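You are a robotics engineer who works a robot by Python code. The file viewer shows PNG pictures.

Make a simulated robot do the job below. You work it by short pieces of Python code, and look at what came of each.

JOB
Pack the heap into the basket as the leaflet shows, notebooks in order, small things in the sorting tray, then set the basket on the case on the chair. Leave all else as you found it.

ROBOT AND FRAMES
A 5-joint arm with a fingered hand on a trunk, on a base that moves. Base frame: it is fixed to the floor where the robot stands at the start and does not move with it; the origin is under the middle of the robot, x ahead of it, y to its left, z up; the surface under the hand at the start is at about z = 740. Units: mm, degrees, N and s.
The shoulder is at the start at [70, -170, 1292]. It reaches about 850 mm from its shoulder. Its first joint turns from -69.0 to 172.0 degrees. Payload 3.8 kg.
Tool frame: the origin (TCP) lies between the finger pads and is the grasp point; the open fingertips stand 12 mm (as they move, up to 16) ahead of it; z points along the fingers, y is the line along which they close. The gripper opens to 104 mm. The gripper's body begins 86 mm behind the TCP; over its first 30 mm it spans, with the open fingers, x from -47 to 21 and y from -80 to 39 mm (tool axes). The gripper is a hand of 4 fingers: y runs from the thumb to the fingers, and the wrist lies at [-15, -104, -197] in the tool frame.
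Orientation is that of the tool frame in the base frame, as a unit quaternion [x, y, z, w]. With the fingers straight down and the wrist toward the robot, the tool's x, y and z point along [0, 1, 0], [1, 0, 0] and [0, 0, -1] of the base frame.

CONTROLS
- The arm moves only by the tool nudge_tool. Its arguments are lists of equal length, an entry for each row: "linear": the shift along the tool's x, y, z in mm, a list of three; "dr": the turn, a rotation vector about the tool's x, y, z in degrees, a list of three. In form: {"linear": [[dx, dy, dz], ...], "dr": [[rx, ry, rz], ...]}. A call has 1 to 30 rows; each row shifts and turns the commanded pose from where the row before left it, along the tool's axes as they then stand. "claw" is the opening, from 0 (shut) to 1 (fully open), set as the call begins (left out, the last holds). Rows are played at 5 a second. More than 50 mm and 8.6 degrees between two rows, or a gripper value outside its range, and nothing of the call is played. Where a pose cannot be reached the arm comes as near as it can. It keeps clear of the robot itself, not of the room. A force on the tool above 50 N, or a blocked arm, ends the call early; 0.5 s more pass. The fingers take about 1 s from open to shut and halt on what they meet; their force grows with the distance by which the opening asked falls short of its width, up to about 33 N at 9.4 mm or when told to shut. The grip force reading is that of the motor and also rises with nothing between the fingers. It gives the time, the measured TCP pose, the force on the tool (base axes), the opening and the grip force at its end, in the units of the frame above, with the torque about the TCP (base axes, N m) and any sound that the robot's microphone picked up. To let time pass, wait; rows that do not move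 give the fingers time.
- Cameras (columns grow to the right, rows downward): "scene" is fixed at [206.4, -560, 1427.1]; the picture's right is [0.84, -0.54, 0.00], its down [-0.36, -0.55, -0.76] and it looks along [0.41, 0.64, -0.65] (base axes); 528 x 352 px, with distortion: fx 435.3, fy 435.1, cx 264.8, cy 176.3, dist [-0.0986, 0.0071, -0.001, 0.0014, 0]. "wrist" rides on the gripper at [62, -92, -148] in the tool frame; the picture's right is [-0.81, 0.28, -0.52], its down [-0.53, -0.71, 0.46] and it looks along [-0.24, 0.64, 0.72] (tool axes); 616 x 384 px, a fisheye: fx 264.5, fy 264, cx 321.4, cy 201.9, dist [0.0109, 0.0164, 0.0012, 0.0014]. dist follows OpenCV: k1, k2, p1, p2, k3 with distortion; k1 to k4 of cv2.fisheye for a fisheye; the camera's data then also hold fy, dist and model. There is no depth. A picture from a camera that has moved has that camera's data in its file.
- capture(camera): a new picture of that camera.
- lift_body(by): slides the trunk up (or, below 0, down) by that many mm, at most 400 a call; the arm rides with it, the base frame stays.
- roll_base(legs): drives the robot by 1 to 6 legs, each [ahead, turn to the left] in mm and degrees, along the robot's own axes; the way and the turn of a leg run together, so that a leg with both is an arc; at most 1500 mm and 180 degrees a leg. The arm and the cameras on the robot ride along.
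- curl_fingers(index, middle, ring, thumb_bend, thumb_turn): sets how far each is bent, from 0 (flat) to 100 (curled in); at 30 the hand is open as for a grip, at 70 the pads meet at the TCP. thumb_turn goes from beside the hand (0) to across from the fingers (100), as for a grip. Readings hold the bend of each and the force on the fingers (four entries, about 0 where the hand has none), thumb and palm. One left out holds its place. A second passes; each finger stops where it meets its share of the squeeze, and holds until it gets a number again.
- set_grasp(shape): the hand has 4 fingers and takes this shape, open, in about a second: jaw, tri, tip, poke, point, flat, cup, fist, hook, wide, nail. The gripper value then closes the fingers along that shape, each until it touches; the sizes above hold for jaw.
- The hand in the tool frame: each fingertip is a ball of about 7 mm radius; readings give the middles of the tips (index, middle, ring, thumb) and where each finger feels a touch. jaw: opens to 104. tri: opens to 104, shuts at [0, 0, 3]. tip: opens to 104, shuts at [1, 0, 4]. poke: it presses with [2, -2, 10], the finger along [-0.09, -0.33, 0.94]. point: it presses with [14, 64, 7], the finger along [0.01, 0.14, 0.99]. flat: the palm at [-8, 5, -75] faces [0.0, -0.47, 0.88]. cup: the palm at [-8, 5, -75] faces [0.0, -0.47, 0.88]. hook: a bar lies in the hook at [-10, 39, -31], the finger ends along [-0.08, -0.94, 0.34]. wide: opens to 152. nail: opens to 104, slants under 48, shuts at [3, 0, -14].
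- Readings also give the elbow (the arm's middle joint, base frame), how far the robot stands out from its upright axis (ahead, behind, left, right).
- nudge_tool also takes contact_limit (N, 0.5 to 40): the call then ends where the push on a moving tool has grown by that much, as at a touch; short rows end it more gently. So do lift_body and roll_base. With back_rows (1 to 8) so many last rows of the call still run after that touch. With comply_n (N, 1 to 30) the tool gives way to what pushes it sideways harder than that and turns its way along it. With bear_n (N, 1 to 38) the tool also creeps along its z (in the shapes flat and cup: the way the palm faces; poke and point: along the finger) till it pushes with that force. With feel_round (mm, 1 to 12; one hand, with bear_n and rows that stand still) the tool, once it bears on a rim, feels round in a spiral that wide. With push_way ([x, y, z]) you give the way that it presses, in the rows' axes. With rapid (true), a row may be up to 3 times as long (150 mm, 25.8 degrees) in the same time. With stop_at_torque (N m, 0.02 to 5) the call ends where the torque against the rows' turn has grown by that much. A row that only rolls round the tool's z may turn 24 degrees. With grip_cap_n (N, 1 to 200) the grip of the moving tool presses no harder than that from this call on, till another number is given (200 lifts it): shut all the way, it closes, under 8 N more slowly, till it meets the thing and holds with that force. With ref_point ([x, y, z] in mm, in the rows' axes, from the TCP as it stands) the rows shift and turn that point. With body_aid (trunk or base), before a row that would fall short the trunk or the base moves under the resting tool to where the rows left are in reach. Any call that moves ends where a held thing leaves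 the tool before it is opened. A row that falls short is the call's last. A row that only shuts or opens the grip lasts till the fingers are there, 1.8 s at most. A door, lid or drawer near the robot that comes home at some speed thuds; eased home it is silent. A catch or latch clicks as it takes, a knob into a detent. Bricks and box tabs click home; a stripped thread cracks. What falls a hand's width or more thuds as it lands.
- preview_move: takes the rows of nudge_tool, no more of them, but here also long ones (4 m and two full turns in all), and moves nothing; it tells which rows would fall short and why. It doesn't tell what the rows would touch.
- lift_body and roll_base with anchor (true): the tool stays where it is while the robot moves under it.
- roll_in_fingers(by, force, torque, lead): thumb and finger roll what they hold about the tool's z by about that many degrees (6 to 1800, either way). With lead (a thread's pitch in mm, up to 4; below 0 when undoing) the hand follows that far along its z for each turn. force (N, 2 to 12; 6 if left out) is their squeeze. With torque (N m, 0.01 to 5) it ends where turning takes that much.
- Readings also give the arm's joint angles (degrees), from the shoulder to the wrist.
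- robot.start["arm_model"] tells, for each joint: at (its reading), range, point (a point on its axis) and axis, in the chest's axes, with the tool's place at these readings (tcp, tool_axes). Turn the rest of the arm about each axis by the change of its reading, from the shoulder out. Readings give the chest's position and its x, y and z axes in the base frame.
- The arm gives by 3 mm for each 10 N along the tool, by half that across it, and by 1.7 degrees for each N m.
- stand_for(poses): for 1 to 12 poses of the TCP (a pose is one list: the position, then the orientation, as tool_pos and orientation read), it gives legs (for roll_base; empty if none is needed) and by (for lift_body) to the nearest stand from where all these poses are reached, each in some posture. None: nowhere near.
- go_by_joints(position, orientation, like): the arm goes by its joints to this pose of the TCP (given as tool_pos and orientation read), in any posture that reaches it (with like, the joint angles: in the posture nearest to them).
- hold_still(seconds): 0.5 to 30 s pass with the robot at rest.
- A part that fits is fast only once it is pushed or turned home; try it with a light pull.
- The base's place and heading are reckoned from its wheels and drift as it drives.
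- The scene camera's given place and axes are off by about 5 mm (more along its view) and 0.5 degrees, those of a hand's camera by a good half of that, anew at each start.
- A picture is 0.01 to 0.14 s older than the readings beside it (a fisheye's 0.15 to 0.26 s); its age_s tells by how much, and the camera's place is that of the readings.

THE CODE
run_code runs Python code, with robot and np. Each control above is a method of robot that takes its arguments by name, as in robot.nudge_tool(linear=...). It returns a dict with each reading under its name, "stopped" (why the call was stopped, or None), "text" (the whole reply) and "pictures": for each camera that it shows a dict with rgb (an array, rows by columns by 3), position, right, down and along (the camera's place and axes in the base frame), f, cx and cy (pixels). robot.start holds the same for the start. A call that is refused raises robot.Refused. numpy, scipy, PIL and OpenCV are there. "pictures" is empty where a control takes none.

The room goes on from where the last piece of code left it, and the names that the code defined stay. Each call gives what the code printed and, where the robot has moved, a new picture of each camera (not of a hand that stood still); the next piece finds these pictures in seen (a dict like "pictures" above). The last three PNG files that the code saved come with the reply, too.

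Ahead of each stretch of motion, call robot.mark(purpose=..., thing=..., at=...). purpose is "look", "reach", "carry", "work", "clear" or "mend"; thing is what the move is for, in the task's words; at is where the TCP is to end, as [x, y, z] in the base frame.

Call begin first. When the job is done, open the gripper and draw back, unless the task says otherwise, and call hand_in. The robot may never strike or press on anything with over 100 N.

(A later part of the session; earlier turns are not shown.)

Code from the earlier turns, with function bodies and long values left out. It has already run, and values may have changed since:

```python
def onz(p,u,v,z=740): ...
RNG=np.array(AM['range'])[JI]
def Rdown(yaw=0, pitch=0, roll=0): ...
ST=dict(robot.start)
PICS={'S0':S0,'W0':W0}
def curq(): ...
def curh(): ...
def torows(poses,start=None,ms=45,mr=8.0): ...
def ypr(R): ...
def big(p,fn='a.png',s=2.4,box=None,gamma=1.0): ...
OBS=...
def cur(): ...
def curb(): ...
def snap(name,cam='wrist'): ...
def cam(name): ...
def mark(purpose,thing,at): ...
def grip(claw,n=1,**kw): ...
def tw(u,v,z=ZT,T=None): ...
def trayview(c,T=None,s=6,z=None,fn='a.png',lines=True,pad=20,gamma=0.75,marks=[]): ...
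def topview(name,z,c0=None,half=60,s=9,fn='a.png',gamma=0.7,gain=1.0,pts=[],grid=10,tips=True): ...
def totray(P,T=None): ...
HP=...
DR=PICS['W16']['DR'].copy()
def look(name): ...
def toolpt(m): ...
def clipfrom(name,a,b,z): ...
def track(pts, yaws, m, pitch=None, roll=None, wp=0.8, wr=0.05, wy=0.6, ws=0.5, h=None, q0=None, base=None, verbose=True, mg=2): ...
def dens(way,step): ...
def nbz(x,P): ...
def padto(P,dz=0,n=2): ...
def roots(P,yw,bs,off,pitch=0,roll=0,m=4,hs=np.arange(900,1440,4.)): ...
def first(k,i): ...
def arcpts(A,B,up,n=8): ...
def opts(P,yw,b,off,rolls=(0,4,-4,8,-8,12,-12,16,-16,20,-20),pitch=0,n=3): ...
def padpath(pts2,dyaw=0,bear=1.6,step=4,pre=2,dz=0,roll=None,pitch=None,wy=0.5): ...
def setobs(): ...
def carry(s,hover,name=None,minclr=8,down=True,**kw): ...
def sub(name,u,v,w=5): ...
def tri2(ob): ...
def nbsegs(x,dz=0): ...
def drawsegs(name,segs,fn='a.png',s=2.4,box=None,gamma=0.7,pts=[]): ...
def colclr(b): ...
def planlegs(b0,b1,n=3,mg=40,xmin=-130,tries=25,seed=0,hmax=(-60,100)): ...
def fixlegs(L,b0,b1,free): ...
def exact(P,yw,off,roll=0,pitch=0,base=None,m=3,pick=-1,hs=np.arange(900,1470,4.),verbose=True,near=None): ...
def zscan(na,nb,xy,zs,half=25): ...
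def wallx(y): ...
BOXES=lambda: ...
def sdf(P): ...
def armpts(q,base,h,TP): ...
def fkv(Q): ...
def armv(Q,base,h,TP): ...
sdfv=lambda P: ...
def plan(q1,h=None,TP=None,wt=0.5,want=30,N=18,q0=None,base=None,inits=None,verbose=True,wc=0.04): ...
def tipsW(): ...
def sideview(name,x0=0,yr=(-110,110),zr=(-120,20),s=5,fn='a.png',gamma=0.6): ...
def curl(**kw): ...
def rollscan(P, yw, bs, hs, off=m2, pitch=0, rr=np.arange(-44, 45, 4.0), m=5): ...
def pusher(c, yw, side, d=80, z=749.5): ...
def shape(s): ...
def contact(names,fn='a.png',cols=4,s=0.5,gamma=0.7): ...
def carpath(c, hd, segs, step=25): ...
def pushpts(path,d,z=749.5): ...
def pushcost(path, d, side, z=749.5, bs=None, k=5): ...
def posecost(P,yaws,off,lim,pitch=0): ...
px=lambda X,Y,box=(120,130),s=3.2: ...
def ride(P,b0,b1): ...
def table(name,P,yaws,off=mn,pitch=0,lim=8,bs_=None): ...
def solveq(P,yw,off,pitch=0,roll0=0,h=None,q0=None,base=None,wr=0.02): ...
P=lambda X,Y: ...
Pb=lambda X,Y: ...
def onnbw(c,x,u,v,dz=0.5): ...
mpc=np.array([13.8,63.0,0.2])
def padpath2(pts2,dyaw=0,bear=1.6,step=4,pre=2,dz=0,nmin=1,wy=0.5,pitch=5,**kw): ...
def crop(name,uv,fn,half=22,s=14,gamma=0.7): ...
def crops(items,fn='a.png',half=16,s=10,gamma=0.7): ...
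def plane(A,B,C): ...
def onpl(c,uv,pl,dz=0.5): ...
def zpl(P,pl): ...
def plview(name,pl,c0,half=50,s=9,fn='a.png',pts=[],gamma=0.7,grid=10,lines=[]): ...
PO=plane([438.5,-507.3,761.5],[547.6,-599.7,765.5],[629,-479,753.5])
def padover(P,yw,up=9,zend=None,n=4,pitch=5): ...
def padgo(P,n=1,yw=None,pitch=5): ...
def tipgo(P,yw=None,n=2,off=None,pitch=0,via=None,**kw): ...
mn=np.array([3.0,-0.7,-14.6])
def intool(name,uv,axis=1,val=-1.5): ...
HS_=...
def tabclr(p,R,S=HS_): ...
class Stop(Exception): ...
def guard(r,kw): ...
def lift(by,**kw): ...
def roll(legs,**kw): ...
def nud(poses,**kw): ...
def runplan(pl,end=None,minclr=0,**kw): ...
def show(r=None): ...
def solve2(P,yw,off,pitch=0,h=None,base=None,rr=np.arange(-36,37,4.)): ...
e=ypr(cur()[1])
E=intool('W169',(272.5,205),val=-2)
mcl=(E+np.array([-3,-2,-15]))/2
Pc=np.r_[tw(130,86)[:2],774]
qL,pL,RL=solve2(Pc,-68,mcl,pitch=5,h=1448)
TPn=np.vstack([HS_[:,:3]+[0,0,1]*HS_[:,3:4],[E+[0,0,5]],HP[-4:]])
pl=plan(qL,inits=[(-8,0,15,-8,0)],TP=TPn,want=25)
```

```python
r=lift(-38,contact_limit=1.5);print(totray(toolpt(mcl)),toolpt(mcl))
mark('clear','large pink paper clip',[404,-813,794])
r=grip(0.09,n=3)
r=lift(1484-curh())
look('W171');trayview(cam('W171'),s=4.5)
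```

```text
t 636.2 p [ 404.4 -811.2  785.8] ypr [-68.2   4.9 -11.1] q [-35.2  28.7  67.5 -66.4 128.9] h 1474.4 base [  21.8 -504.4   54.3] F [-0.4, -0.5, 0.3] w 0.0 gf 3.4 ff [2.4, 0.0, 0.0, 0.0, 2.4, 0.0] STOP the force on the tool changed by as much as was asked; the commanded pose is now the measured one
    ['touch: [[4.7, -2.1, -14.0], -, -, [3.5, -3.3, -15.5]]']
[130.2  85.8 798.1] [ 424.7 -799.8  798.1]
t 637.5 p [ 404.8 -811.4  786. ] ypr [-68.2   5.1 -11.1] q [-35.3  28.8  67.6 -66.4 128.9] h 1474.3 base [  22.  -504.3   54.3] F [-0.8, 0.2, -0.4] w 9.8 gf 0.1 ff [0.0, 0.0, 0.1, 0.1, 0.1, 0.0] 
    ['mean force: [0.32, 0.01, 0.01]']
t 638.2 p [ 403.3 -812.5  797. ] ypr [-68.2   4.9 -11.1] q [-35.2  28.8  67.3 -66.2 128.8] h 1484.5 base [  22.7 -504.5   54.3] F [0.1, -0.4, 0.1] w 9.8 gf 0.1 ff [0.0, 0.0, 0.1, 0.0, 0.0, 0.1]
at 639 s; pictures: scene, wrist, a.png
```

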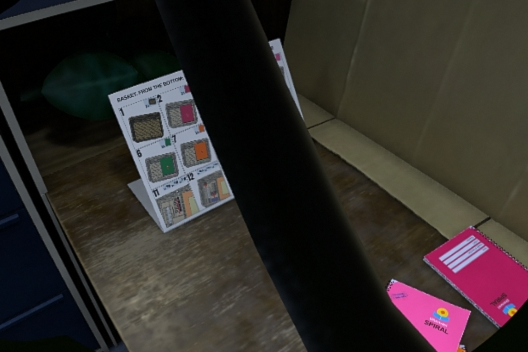

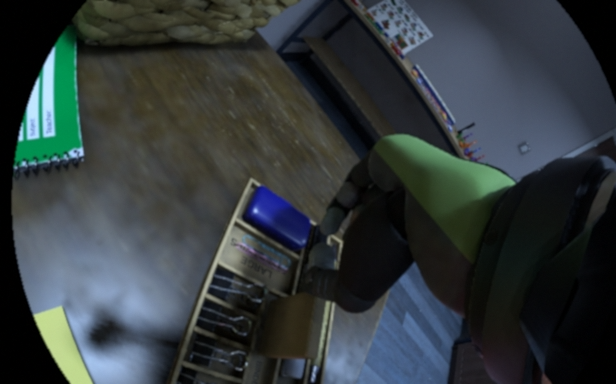

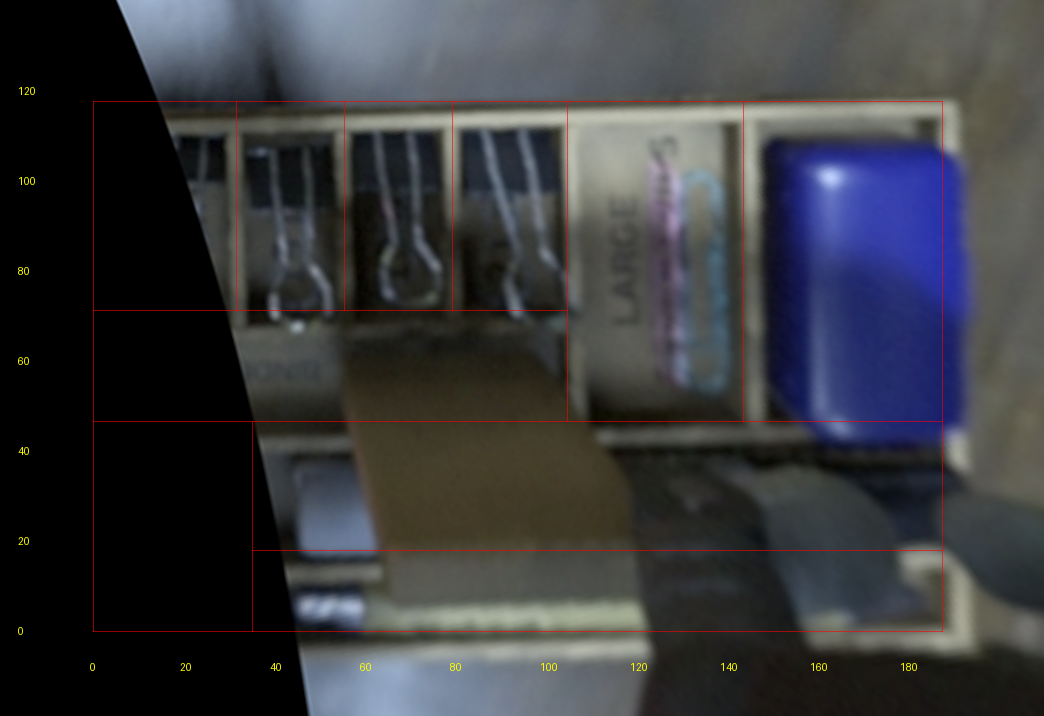

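```python
def down(by,lim=1.5,tries=4):
    # lower the trunk; go on after a stop that no finger or mean force confirms
    h1=curh()+by;f0=np.array(ST['finger forces'])
    for k in range(tries):
        r=lift(h1-curh(),contact_limit=lim)
        if not r['stopped']: return False
        if (np.array(ST['finger forces'])-f0).max()>0.35 or ST['force'][2]>1.6: return True
        if abs(h1-curh())<1.5: return False
    return False
hs=np.arange(1240,1481,40.);print(hs)
for yw in (60,70,80,90):
    for pi in (-20,-13,13,20):
        ro,q=rollscan([430,-507,761.5],yw,curb(),hs,off=mn,pitch=pi,rr=np.arange(-40,37,4.));print(yw,pi,np.round(ro[0]))
```

```text
[1240. 1280. 1320. 1360. 1400. 1440. 1480.]
60 -20 [-27. -24. -23. -21. -20. -19. -18.]
60 -13 [-22. -21. -20. -19. -18. -18. -17.]
60 13 [ 28.  11.   1.  -4.  -7. -10. -12.]
60 20 [ 29.  16.   6.  -0.  -5.  -8. -11.]
70 -20 [-28. -27. -25. -24. -23. -22. -22.]
70 -13 [-25. -24. -23. -23. -23. -22. -22.]
70 13 [ 18.   1.  -8. -13. -16. -19. -21.]
70 20 [ 19.   5.  -5. -11. -15. -18. -21.]
80 -20 [-31. -30. -29. -28. -27. -27. -26.]
80 -13 [-27. -27. -28. -28. -28. -28. -28.]
80 13 [  9.  -8. -17. -22. -26. -29. -32.]
80 20 [ 10.  -5. -15. -21. -25. -29. -34.]
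90 -20 [-33. -33. -33. -33. -32. -32. -32.]
90 -13 [-29. -31. -33. -33. -34. -35. -36.]
90 13 [  0. -17. -26. -32. -37.  nan  nan]
90 20 [  1. -15. -25. -32. -37.  nan  nan]
at 639 s; pictures: none, as the robot has not moved
```

```python
mark('reach','large pink paper clip',[597,-528,758])
q,p,R=solve2([635.5,-475,768.],48,mpc,pitch=5,h=1385)
pl=plan(q,inits=[(-8,0,15,-8,0)],TP=TPn,want=25)
r=runplan(pl,end=(p+[0,0,curh()-1385],R),minclr=2)
r=shape('point')
r=lift(-(curh()-1385)+12)
look('W172');print(toolpt(mpc));plview('W172',PO,(635,-478),half=40,s=10,pts=[toolpt(mpc)])
```

```text
solveq q [-24.  38.  77. -16.  29.] ypr [ 48.    5.  -16.3] err 0.0 m 42
plan h 1484 clear 24 (ends 7 98) arm 131 tilt 17.1 margin 30.8 cost [65] [(404, -812, 796, -68), (491, -785, 820, -50), (561, -746, 847, -31), (607, -700, 869, -12), (630, -655, 883, 5), (635, -616, 887, 19), (628, -584, 884, 31), (617, -557, 876, 40), (603, -531, 866, 47)]
rows 17
t 642.5 p [ 605.1 -529.7  865.1] ypr [ 47.9   4.8 -16.6] q [-23.8  37.2  77.  -16.9  28.1] h 1484.2 base [  23.  -504.4   54.3] F [0.1, -0.6, -0.8] w 9.8 gf 0.0 ff [0.1, 0.0, 0.1, 0.1, 0.0, 0.1] 
t 644.1 p [ 604.8 -530.   866.8] ypr [ 47.7   4.8 -16.5] q [-23.9  37.3  77.1 -16.9  28.4] h 1484.1 base [  23.  -504.7   54.3] F [0.1, 0.9, -0.6] w 0.2 gf 0.1 ff [0.0, 0.0, 0.0, 0.0, 0.0, 0.0] 
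t 645.7 p [ 602.9 -530.1  778.7] ypr [ 47.7   4.8 -16.5] q [-24.1  37.4  77.4 -17.   28.6] h 1398.3 base [  22.6 -505.3   54.3] F [-0.3, 0.3, 0.6] w 0.2 gf 0.1 ff [0.0, 0.0, 0.0, 0.0, 0.1, 0.1] 
[ 635.6 -474.3  779.6]
at 646 s; pictures: scene, wrist, a.png
```

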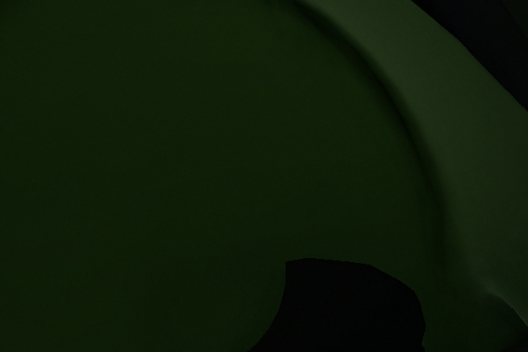

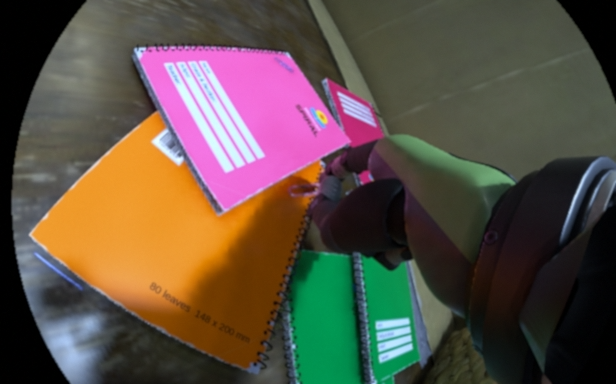

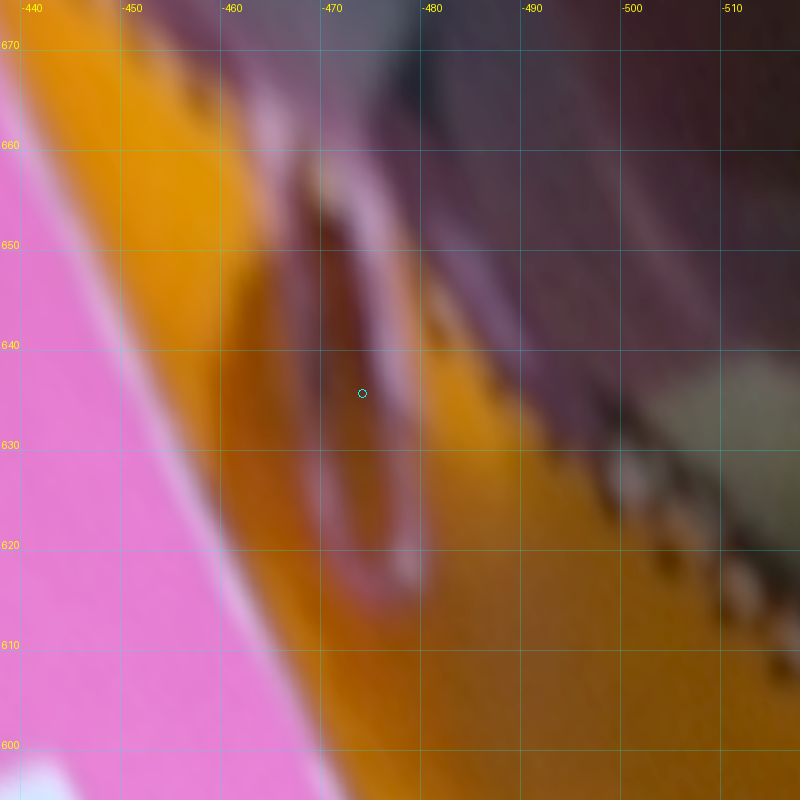

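```python
if not down(-24,1.2): raise Stop('no touch')
print(toolpt(mpc))
mark('work','large pink paper clip',[430,-560,755])
r=padpath2([[615,-487],[585,-511],[560,-527],[520,-525],[476,-513]],dyaw=-8,dz=-2,step=7,pre=1)
look('W173');big(PICS['W173'],'b.png',s=5,box=(220,100,420,280),gamma=0.7)
topview('W173',751,c0=(460,-510),half=45,s=9,tips=False,pts=[toolpt(mpc)]);None
```

```text
t 648.3 p [ 604.2 -528.3  761.1] ypr [ 47.7   4.9 -16.4] q [-23.9  37.3  77.1 -16.8  28.5] h 1379.5 base [  24.3 -505.8   54.3] F [-0.2, 0.2, 2.3] w 0.2 gf 0.0 ff [1.0, 0.1, 0.0, 0.0, 0.1, 0.0] STOP the force on the tool changed by as much as was asked; the commanded pose is now the measured one
    ['touch: [[13.9, 61.9, 6.0], -, -, -]']
[ 636.9 -472.8  762.4]
   0 q [-25.  38.  78. -16.  30.] ypr [ 47.4   5.  -15.4] err 0.0
   3 q [-29.  38.  79. -14.  34.] ypr [ 46.5   5.1 -12.4] err 0.0
   6 q [-32.  39.  80. -11.  38.] ypr [45.6  5.1 -9.3] err 0.0
   9 q [-35.  40.  81.  -8.  43.] ypr [44.7  5.1 -5.8] err 0.0
   12 q [-38.  41.  81.  -5.  46.] ypr [43.8  4.9 -2.3] err 0.0
   15 q [-40.  40.  82.  -2.  49.] ypr [42.8  5.   1.4] err 0.0
   18 q [-42.  39.  83.  -0.  50.] ypr [41.9  5.   4.5] err 0.0
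   21 q [-43.  37.  84.   1.  51.] ypr [41.   5.   7.4] err 0.0
   24 q [-45.  35.  85.   1.  52.] ypr [40.1  5.   9.9] err 0.0
   25 q [-45.  34.  86.   2.  52.] ypr [39.7  5.  10.7] err 0.0
t 654.2 p [ 435.3 -568.   753.9] ypr [39.8  4.7 10.7] q [-45.5  35.2  86.8   1.1  52.3] h 1379.4 base [  24.2 -505.8   54.3] F [-0.3, 0.0, 0.0] w 96.0 gf 0.1 ff [0.0, 0.1, 0.1, 0.0, 0.0, 0.0] 
[ 474.6 -517.5  761.4]
at 655 s; pictures: scene, wrist, b.png, a.png
```

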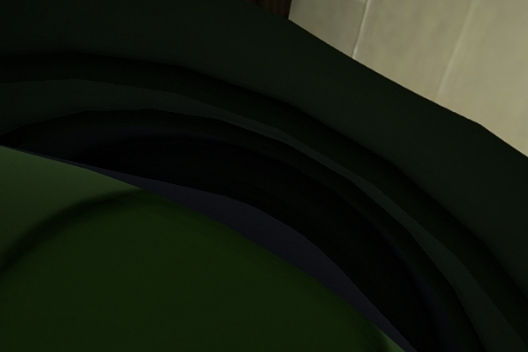

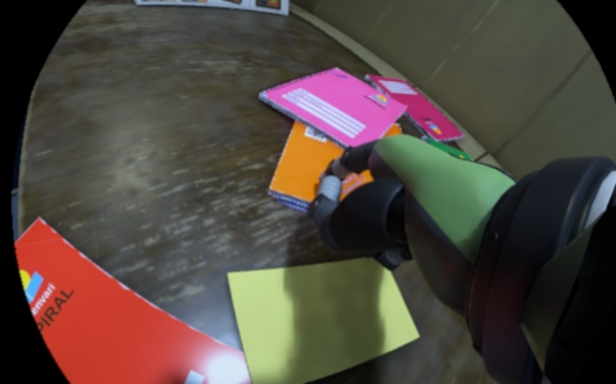

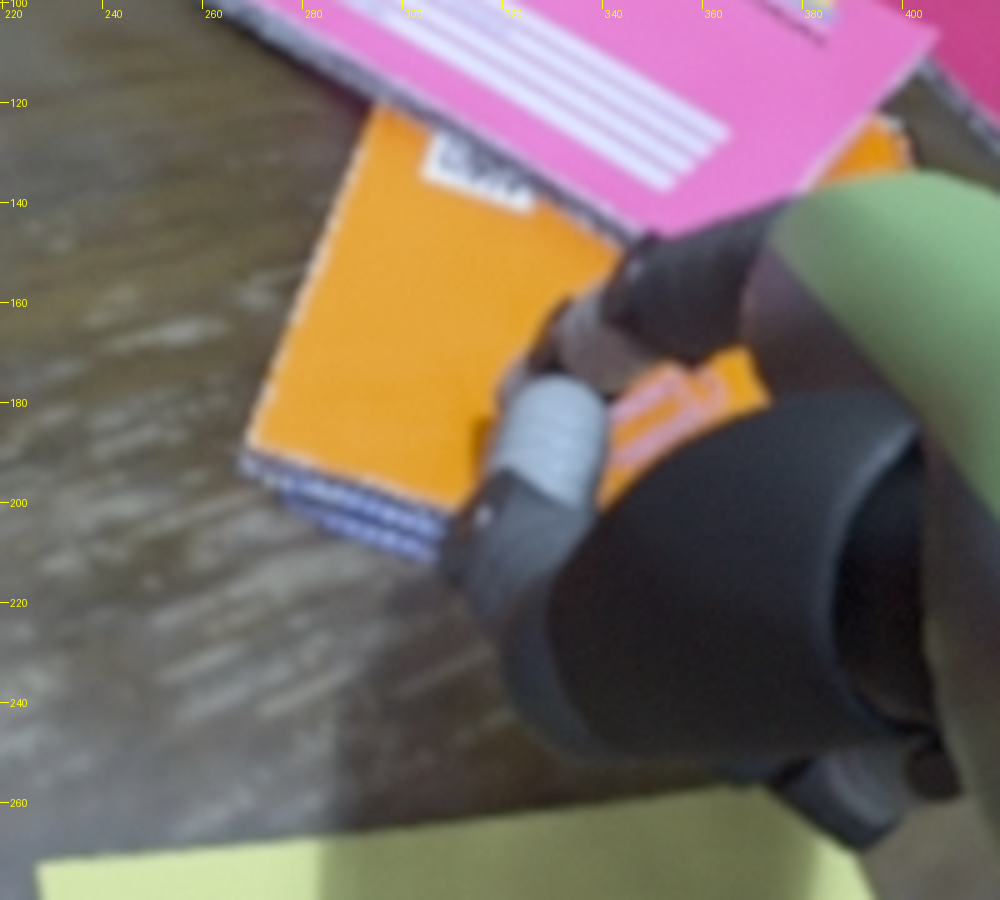

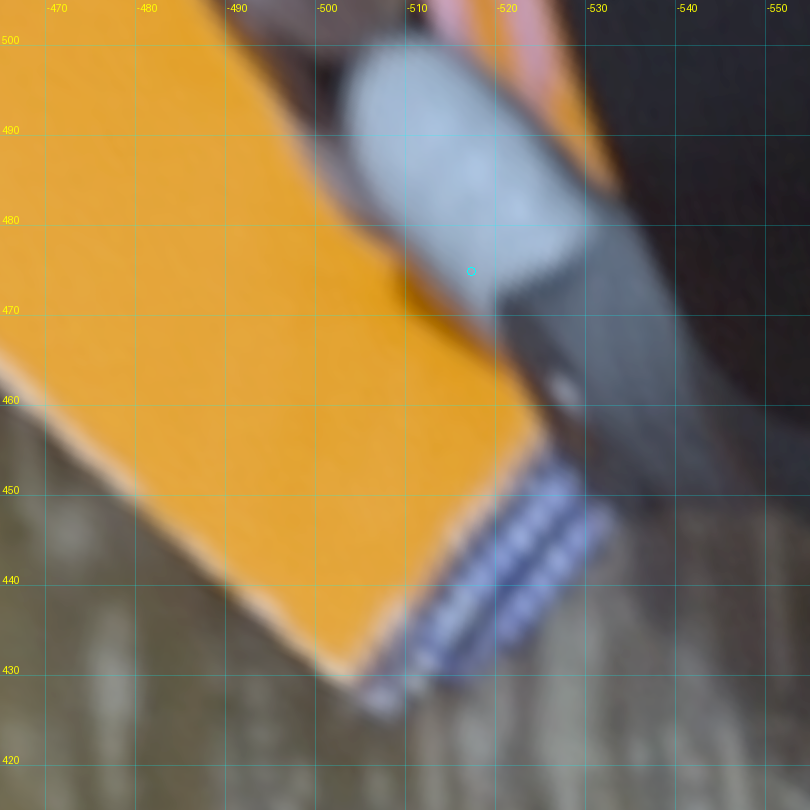

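```python
for z in (750,753,756): print(z,onz(cam('W173'),364.5,176,z),onz(cam('W173'),343,186,z))
r=padgo([512,-517,778],n=3,yw=48)
look('W174');topview('W174',752,c0=(480,-512),half=65,s=7,tips=False,pts=[toolpt(mpc)]);big(PICS['W174'],'b.png',s=3.6,box=(140,40,420,300),gamma=0.7)
```

```text
750 [ 535.7 -513.4  750. ] [ 500.4 -518.4  750. ]
753 [ 531.8 -515.2  753. ] [ 497.1 -520.2  753. ]
756 [ 527.9 -517.1  756. ] [ 493.9 -522.   756. ]
t 656.4 p [ 483.8 -571.6  773.9] ypr [47.7  5.2  2.7] q [-45.2  41.9  88.5  -2.   48.1] h 1379.5 base [  24.2 -505.8   54.3] F [0.5, 0.5, 0.1] w 96.0 gf 0.0 ff [0.0, 0.0, 0.0, 0.0, 0.0, 0.1] 
[ 515.8 -515.9  780.1]
at 657 s; pictures: scene, wrist, a.png, b.png
```

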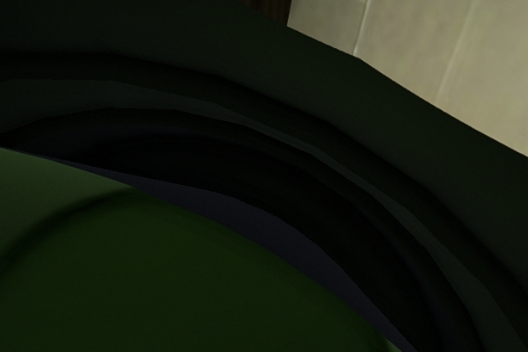

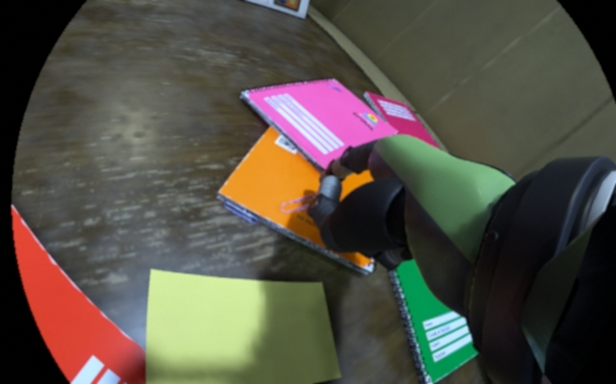

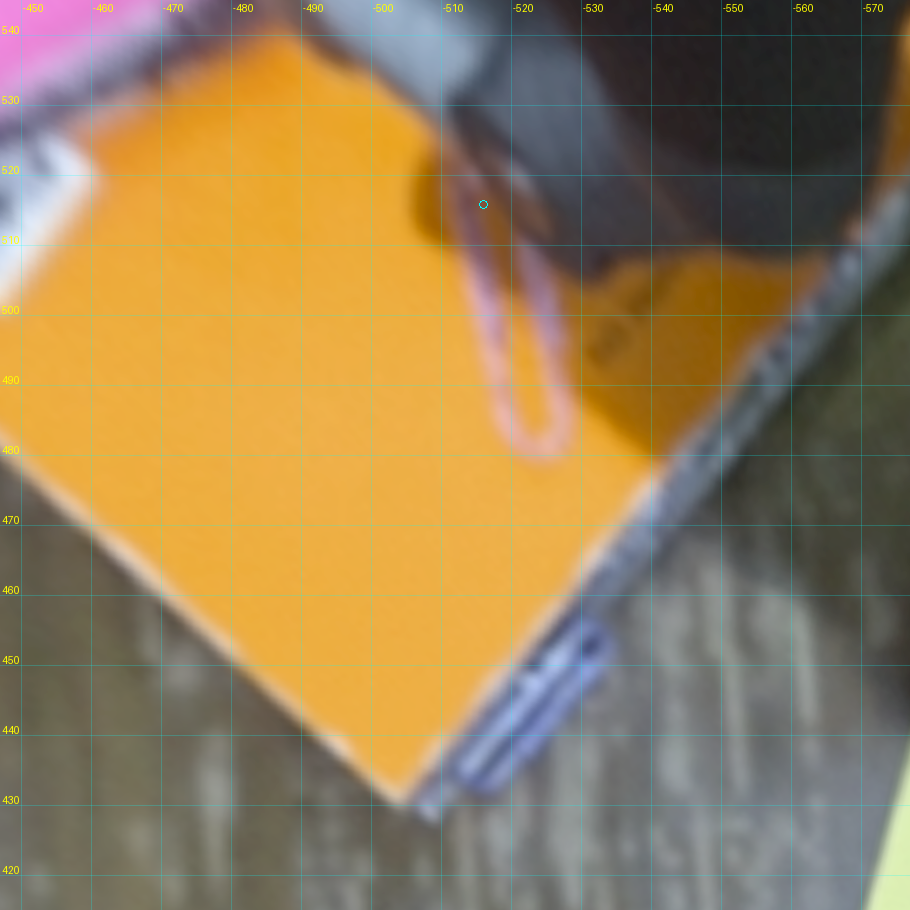

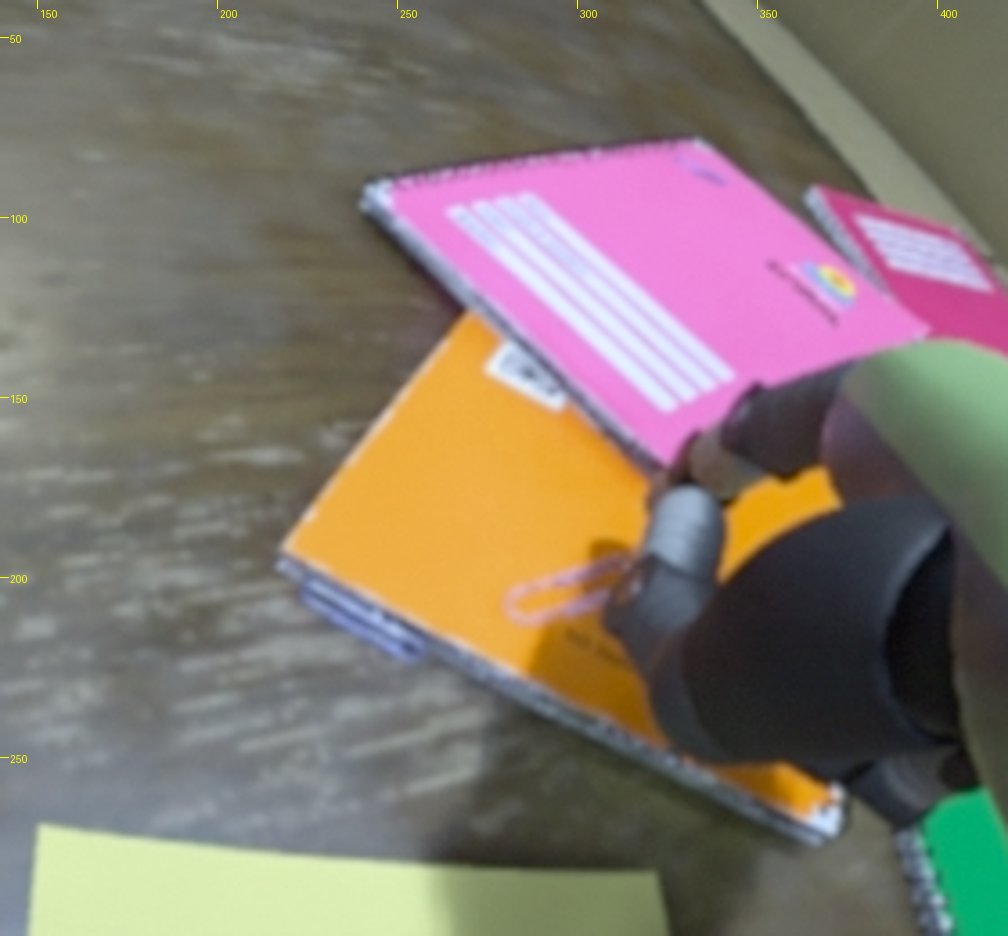

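```python
import inspect
print(OBS); print(RNG); print(DR, curb(), curh(), curq())
```

```text
{'heap': (430, 995, -760, -255, 768), 'basket': (644, 1006, -1006, -715, 876), 'tab': (np.float64(353.73462611072205), np.float64(396.4072678853808), np.float64(-795.5513916042079), np.float64(-737.8865268490085), 802), 'trayb': (np.float64(290.11706694482655), np.float64(481.7888345402291), np.float64(-893.2821845305643), np.float64(-668.4458024630568), 772)}
[[ -66.  170.]
 [ -23.  147.]
 [   2.  144.]
 [-115.  115.]
 [-172.  172.]]
[2.6 3.4 3.1] [  24.2 -505.8   54.3] 1379.4 [-45.2  41.9  88.5  -2.   48.1]
at 657 s; pictures: none, as the robot has not moved
```

```python
snap('W175');snap('S175','scene')
big(PICS['W175'],'a.png',s=2.2,gamma=0.75);big(PICS['S175'],'b.png',s=2.4,gamma=0.75)
topview('W175',752,c0=(495,-525),half=80,s=6,fn='c.png',tips=False,pts=[toolpt(mpc)])
print(toolpt(mpc),ypr(cur()[1]))
```

```text
[ 515.9 -516.   780.1] [47.7  5.2  2.7]
at 657 s; pictures: a.png, b.png, c.png
```

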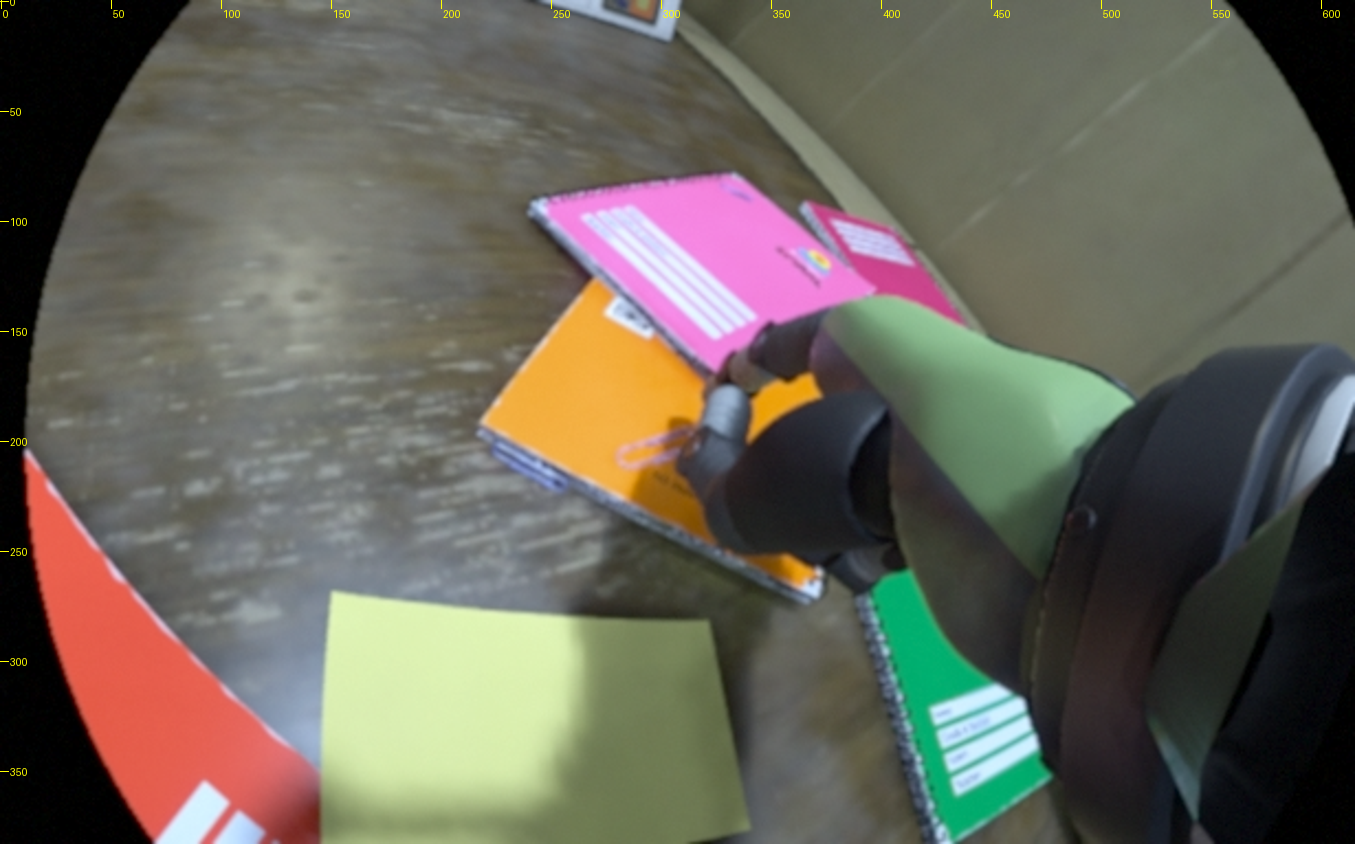

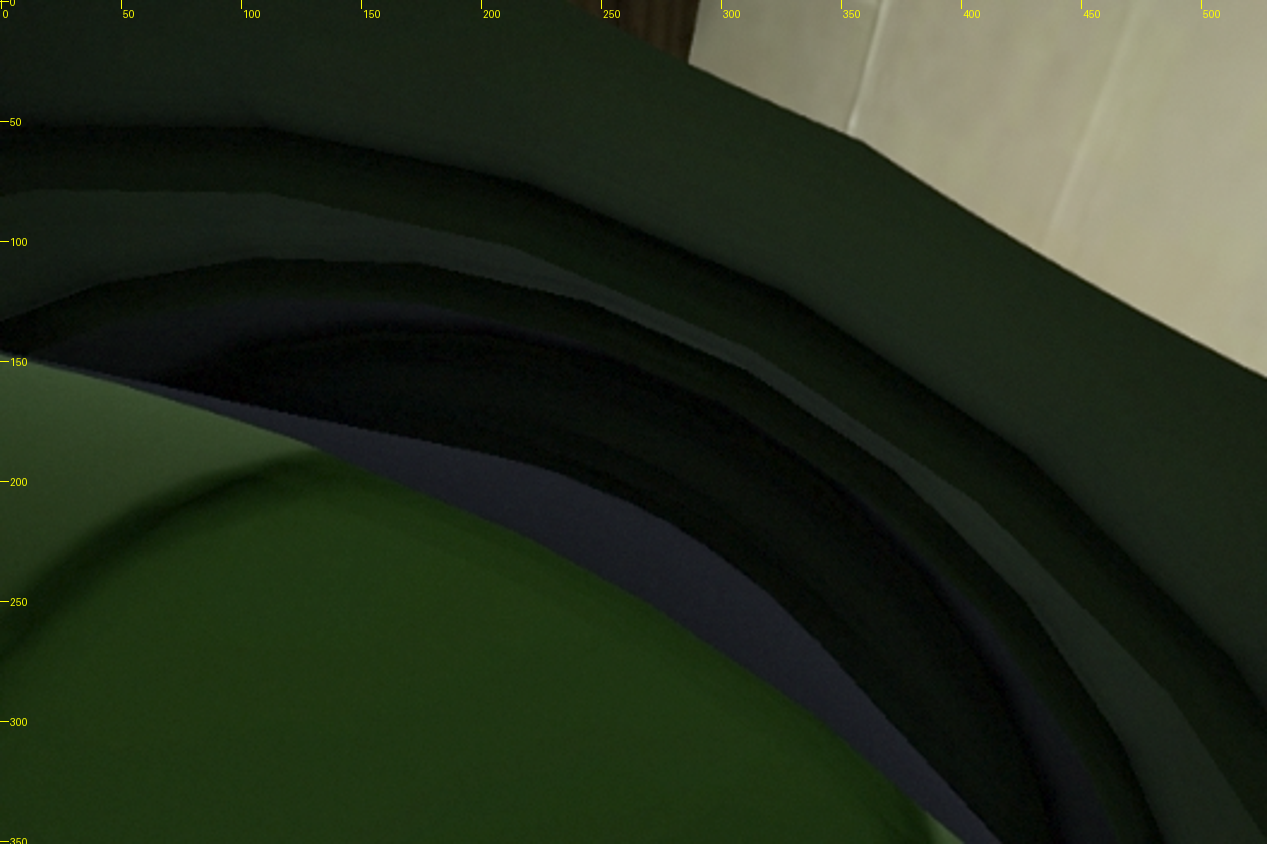

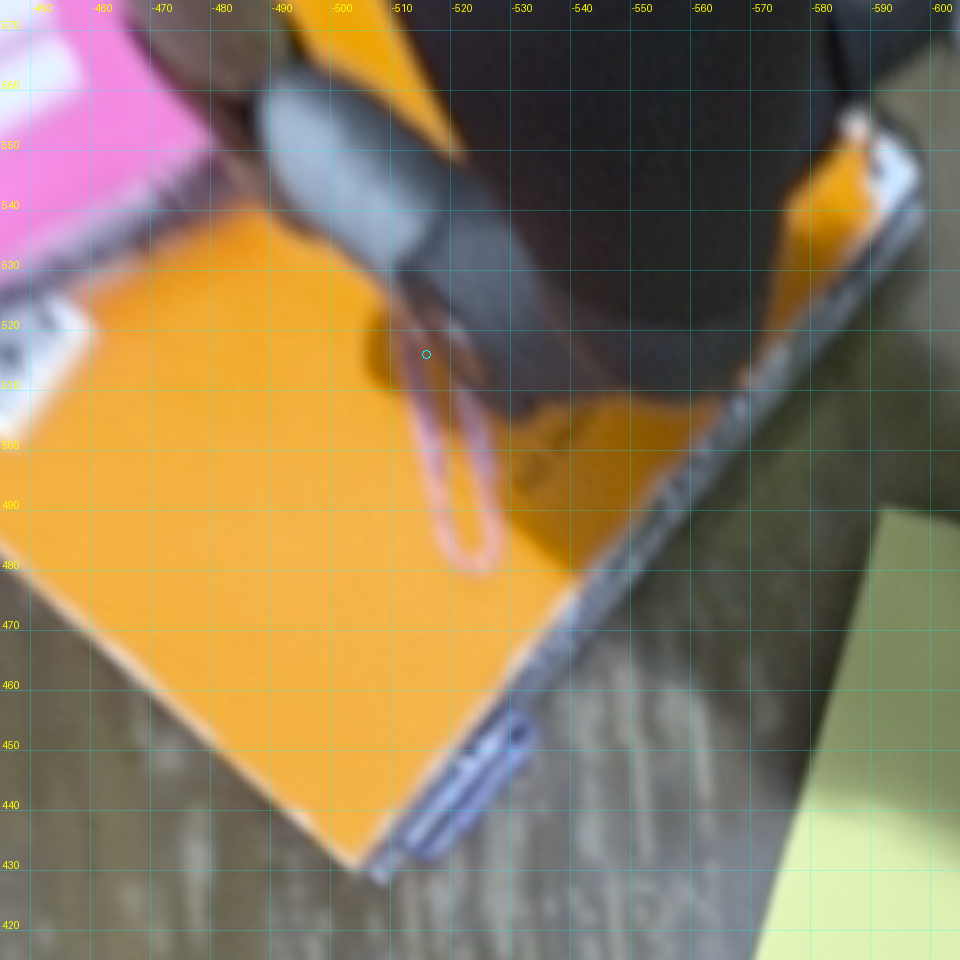

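```python
mark('work','large pink paper clip',[453,-498,760])
t=down(-25,1.2);print(t,toolpt(mpc))
P0=toolpt(mpc);e=ypr(cur()[1])
for dy in (0,-15):
    n=16;tt=np.arange(1,n+1)/n;pts=P0+np.array([-62,17,-1.5])*tt[:,None]
    ps,Q=track(pts,e[0]+dy*tt,mpc,pitch=5,roll=0,wp=0.4,wr=0.02,wy=0.5,verbose=False)
    print(dy,np.round(Q[[0,7,15]]),ypr(ps[-1][1]));L,D=torows(ps);print(robot.preview_move(linear=L,dr=D)['text'][:300])
snap('W176');topview('W176',752,c0=(480,-520),half=70,s=6,fn='c.png',tips=False,pts=[toolpt(mpc)])
```

```text
t 659.0 p [ 483.3 -571.   751.4] ypr [48.   5.4  2.6] q [-45.3  42.1  88.5  -1.8  48.4] h 1355.8 base [  23.1 -505.3   54.3] F [-1.2, -0.6, 3.1] w 0.0 gf 0.1 ff [2.6, 0.1, 0.0, 0.0, 0.1, 0.1] STOP the force on the tool changed by as much as was asked; the commanded pose is now the measured one
    ['touch: [[14.2, 62.5, 5.3], -, -, -]']
True [ 515.  -515.2  757.7]
0 [[-46.  42.  89.  -2.  48.]
 [-47.  39.  92.  -3.  47.]
 [-48.  36.  95.  -4.  44.]] [48.  5.  6.]
every row is in reach
fingertips at the last pose, as now bent (base frame): [[423.0, -524.0, 757.0], [390.0, -598.0, 805.0], [399.0, -612.0, 808.0], [398.0, -549.0, 781.0]]
-15 [[-46.  42.  89.  -2.  49.]
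 [-47.  38.  90.  -0.  56.]
 [-47.  33.  89.   6.  62.]] [33.1  4.8 22.6]
every row is in reach
fingertips at the last pose, as now bent (base frame): [[423.0, -525.0, 757.0], [380.0, -599.0, 795.0], [386.0, -615.0, 793.0], [396.0, -549.0, 780.0]]
at 659 s; pictures: scene, wrist, c.png
```

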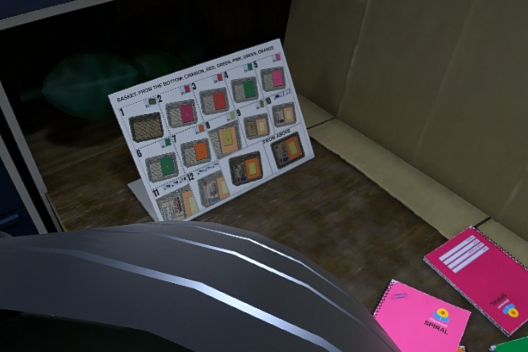

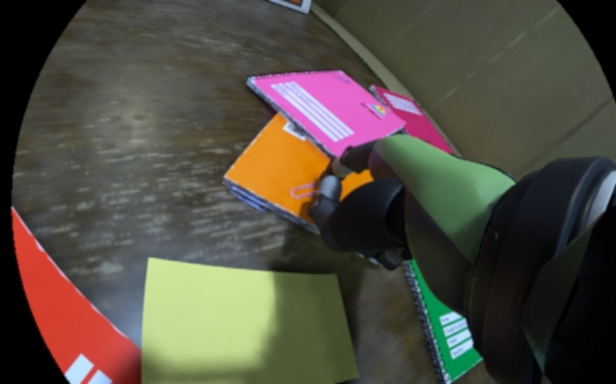

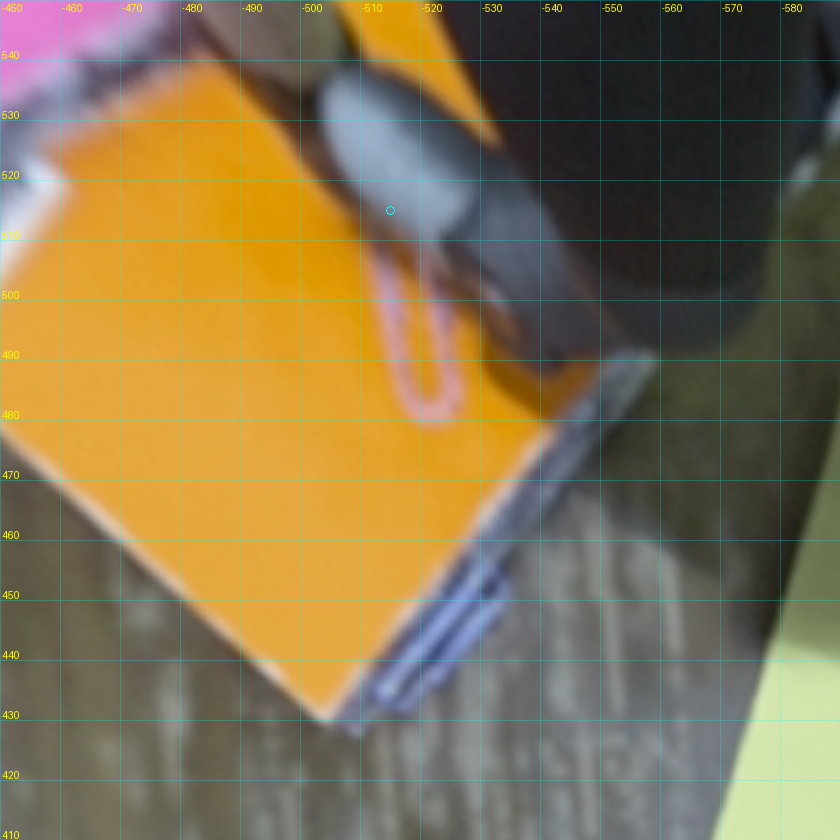

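```python
P0=toolpt(mpc)
padpath2([P0[:2]+[-44,16]],dyaw=-6,pre=0,dz=-0.7)
look('W177');topview('W177',751,c0=(455,-510),half=60,s=7,fn='c.png',tips=False,pts=[toolpt(mpc)])
```

```text
0 q [-46.  42.  89.  -2.  49.] ypr [47.5  5.2  3.2] err 0.0
   3 q [-46.  41.  90.  -3.  50.] ypr [46.   5.   5.1] err 0.0
   6 q [-47.  39.  91.  -3.  51.] ypr [44.5  5.   7.1] err 0.0
   9 q [-47.  38.  92.  -2.  52.] ypr [43.1  5.   9.3] err 0.0
   11 q [-47.  37.  92.  -2.  52.] ypr [42.   5.  10.7] err 0.0
t 661.8 p [ 433.2 -550.5  749. ] ypr [42.   4.7 10.4] q [-47.1  36.7  92.6  -2.7  52. ] h 1355.8 base [  22.8 -505.4   54.3] F [0.6, 1.3, -0.2] w 0.0 gf 0.0 ff [0.4, 0.0, 0.1, 0.0, 0.0, 0.1] 
[ 470.6 -498.5  756.5]
at 662 s; pictures: scene, wrist, c.png
```

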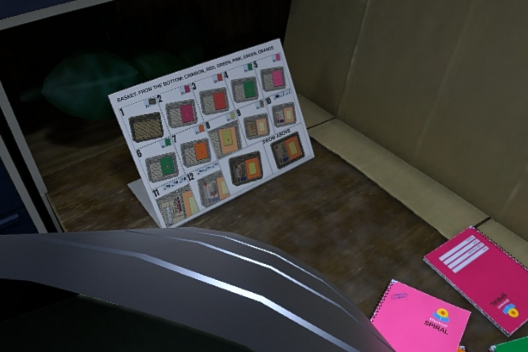

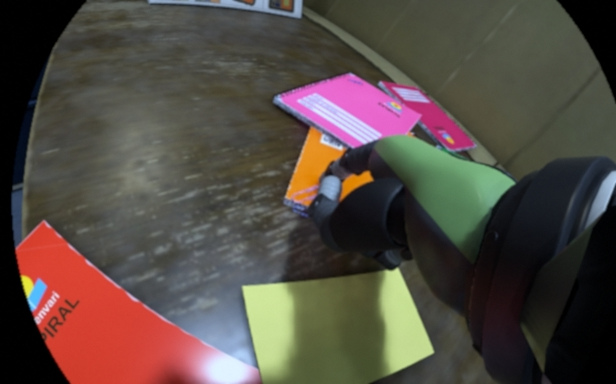

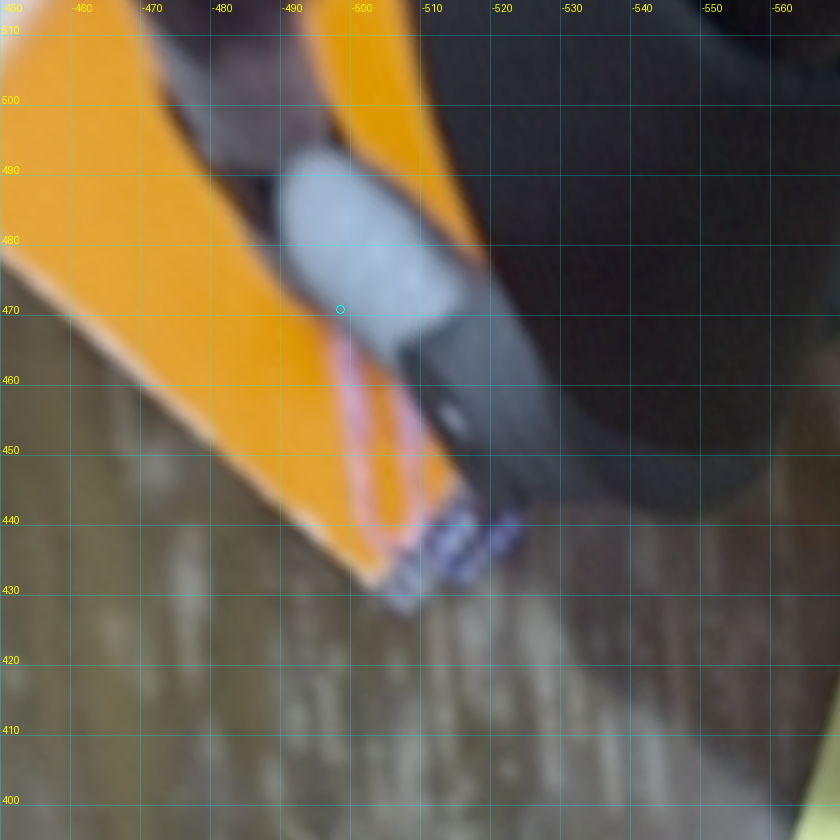

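```python
P0=toolpt(mpc)
padpath2([P0[:2]+[-20,1.5]],dyaw=-4,pre=1,dz=-0.5)
look('W178');topview('W178',750.5,c0=(440,-505),half=45,s=9,fn='c.png',tips=False,pts=[toolpt(mpc)])
```

```text
0 q [-47.  36.  92.  -2.  53.] ypr [41.3  4.8 11.5] err 0.0
   3 q [-48.  35.  92.   0.  55.] ypr [39.3  5.  14.6] err 0.0
   5 q [-48.  34.  92.   2.  56.] ypr [38.   5.  16.5] err 0.0
t 664.4 p [ 408.3 -545.2  745. ] ypr [37.9  5.2 16.6] q [-47.8  33.6  90.9   2.4  55.5] h 1355.8 base [  23.1 -505.4   54.3] F [1.0, 0.4, 0.8] w 95.9 gf 0.1 ff [0.6, 0.0, 0.1, 0.1, 0.1, 0.0] 
    ['touch: [[12.1, 62.6, 6.0], -, -, -]']
[ 449.3 -496.4  754.5]
at 665 s; pictures: scene, wrist, c.png
```

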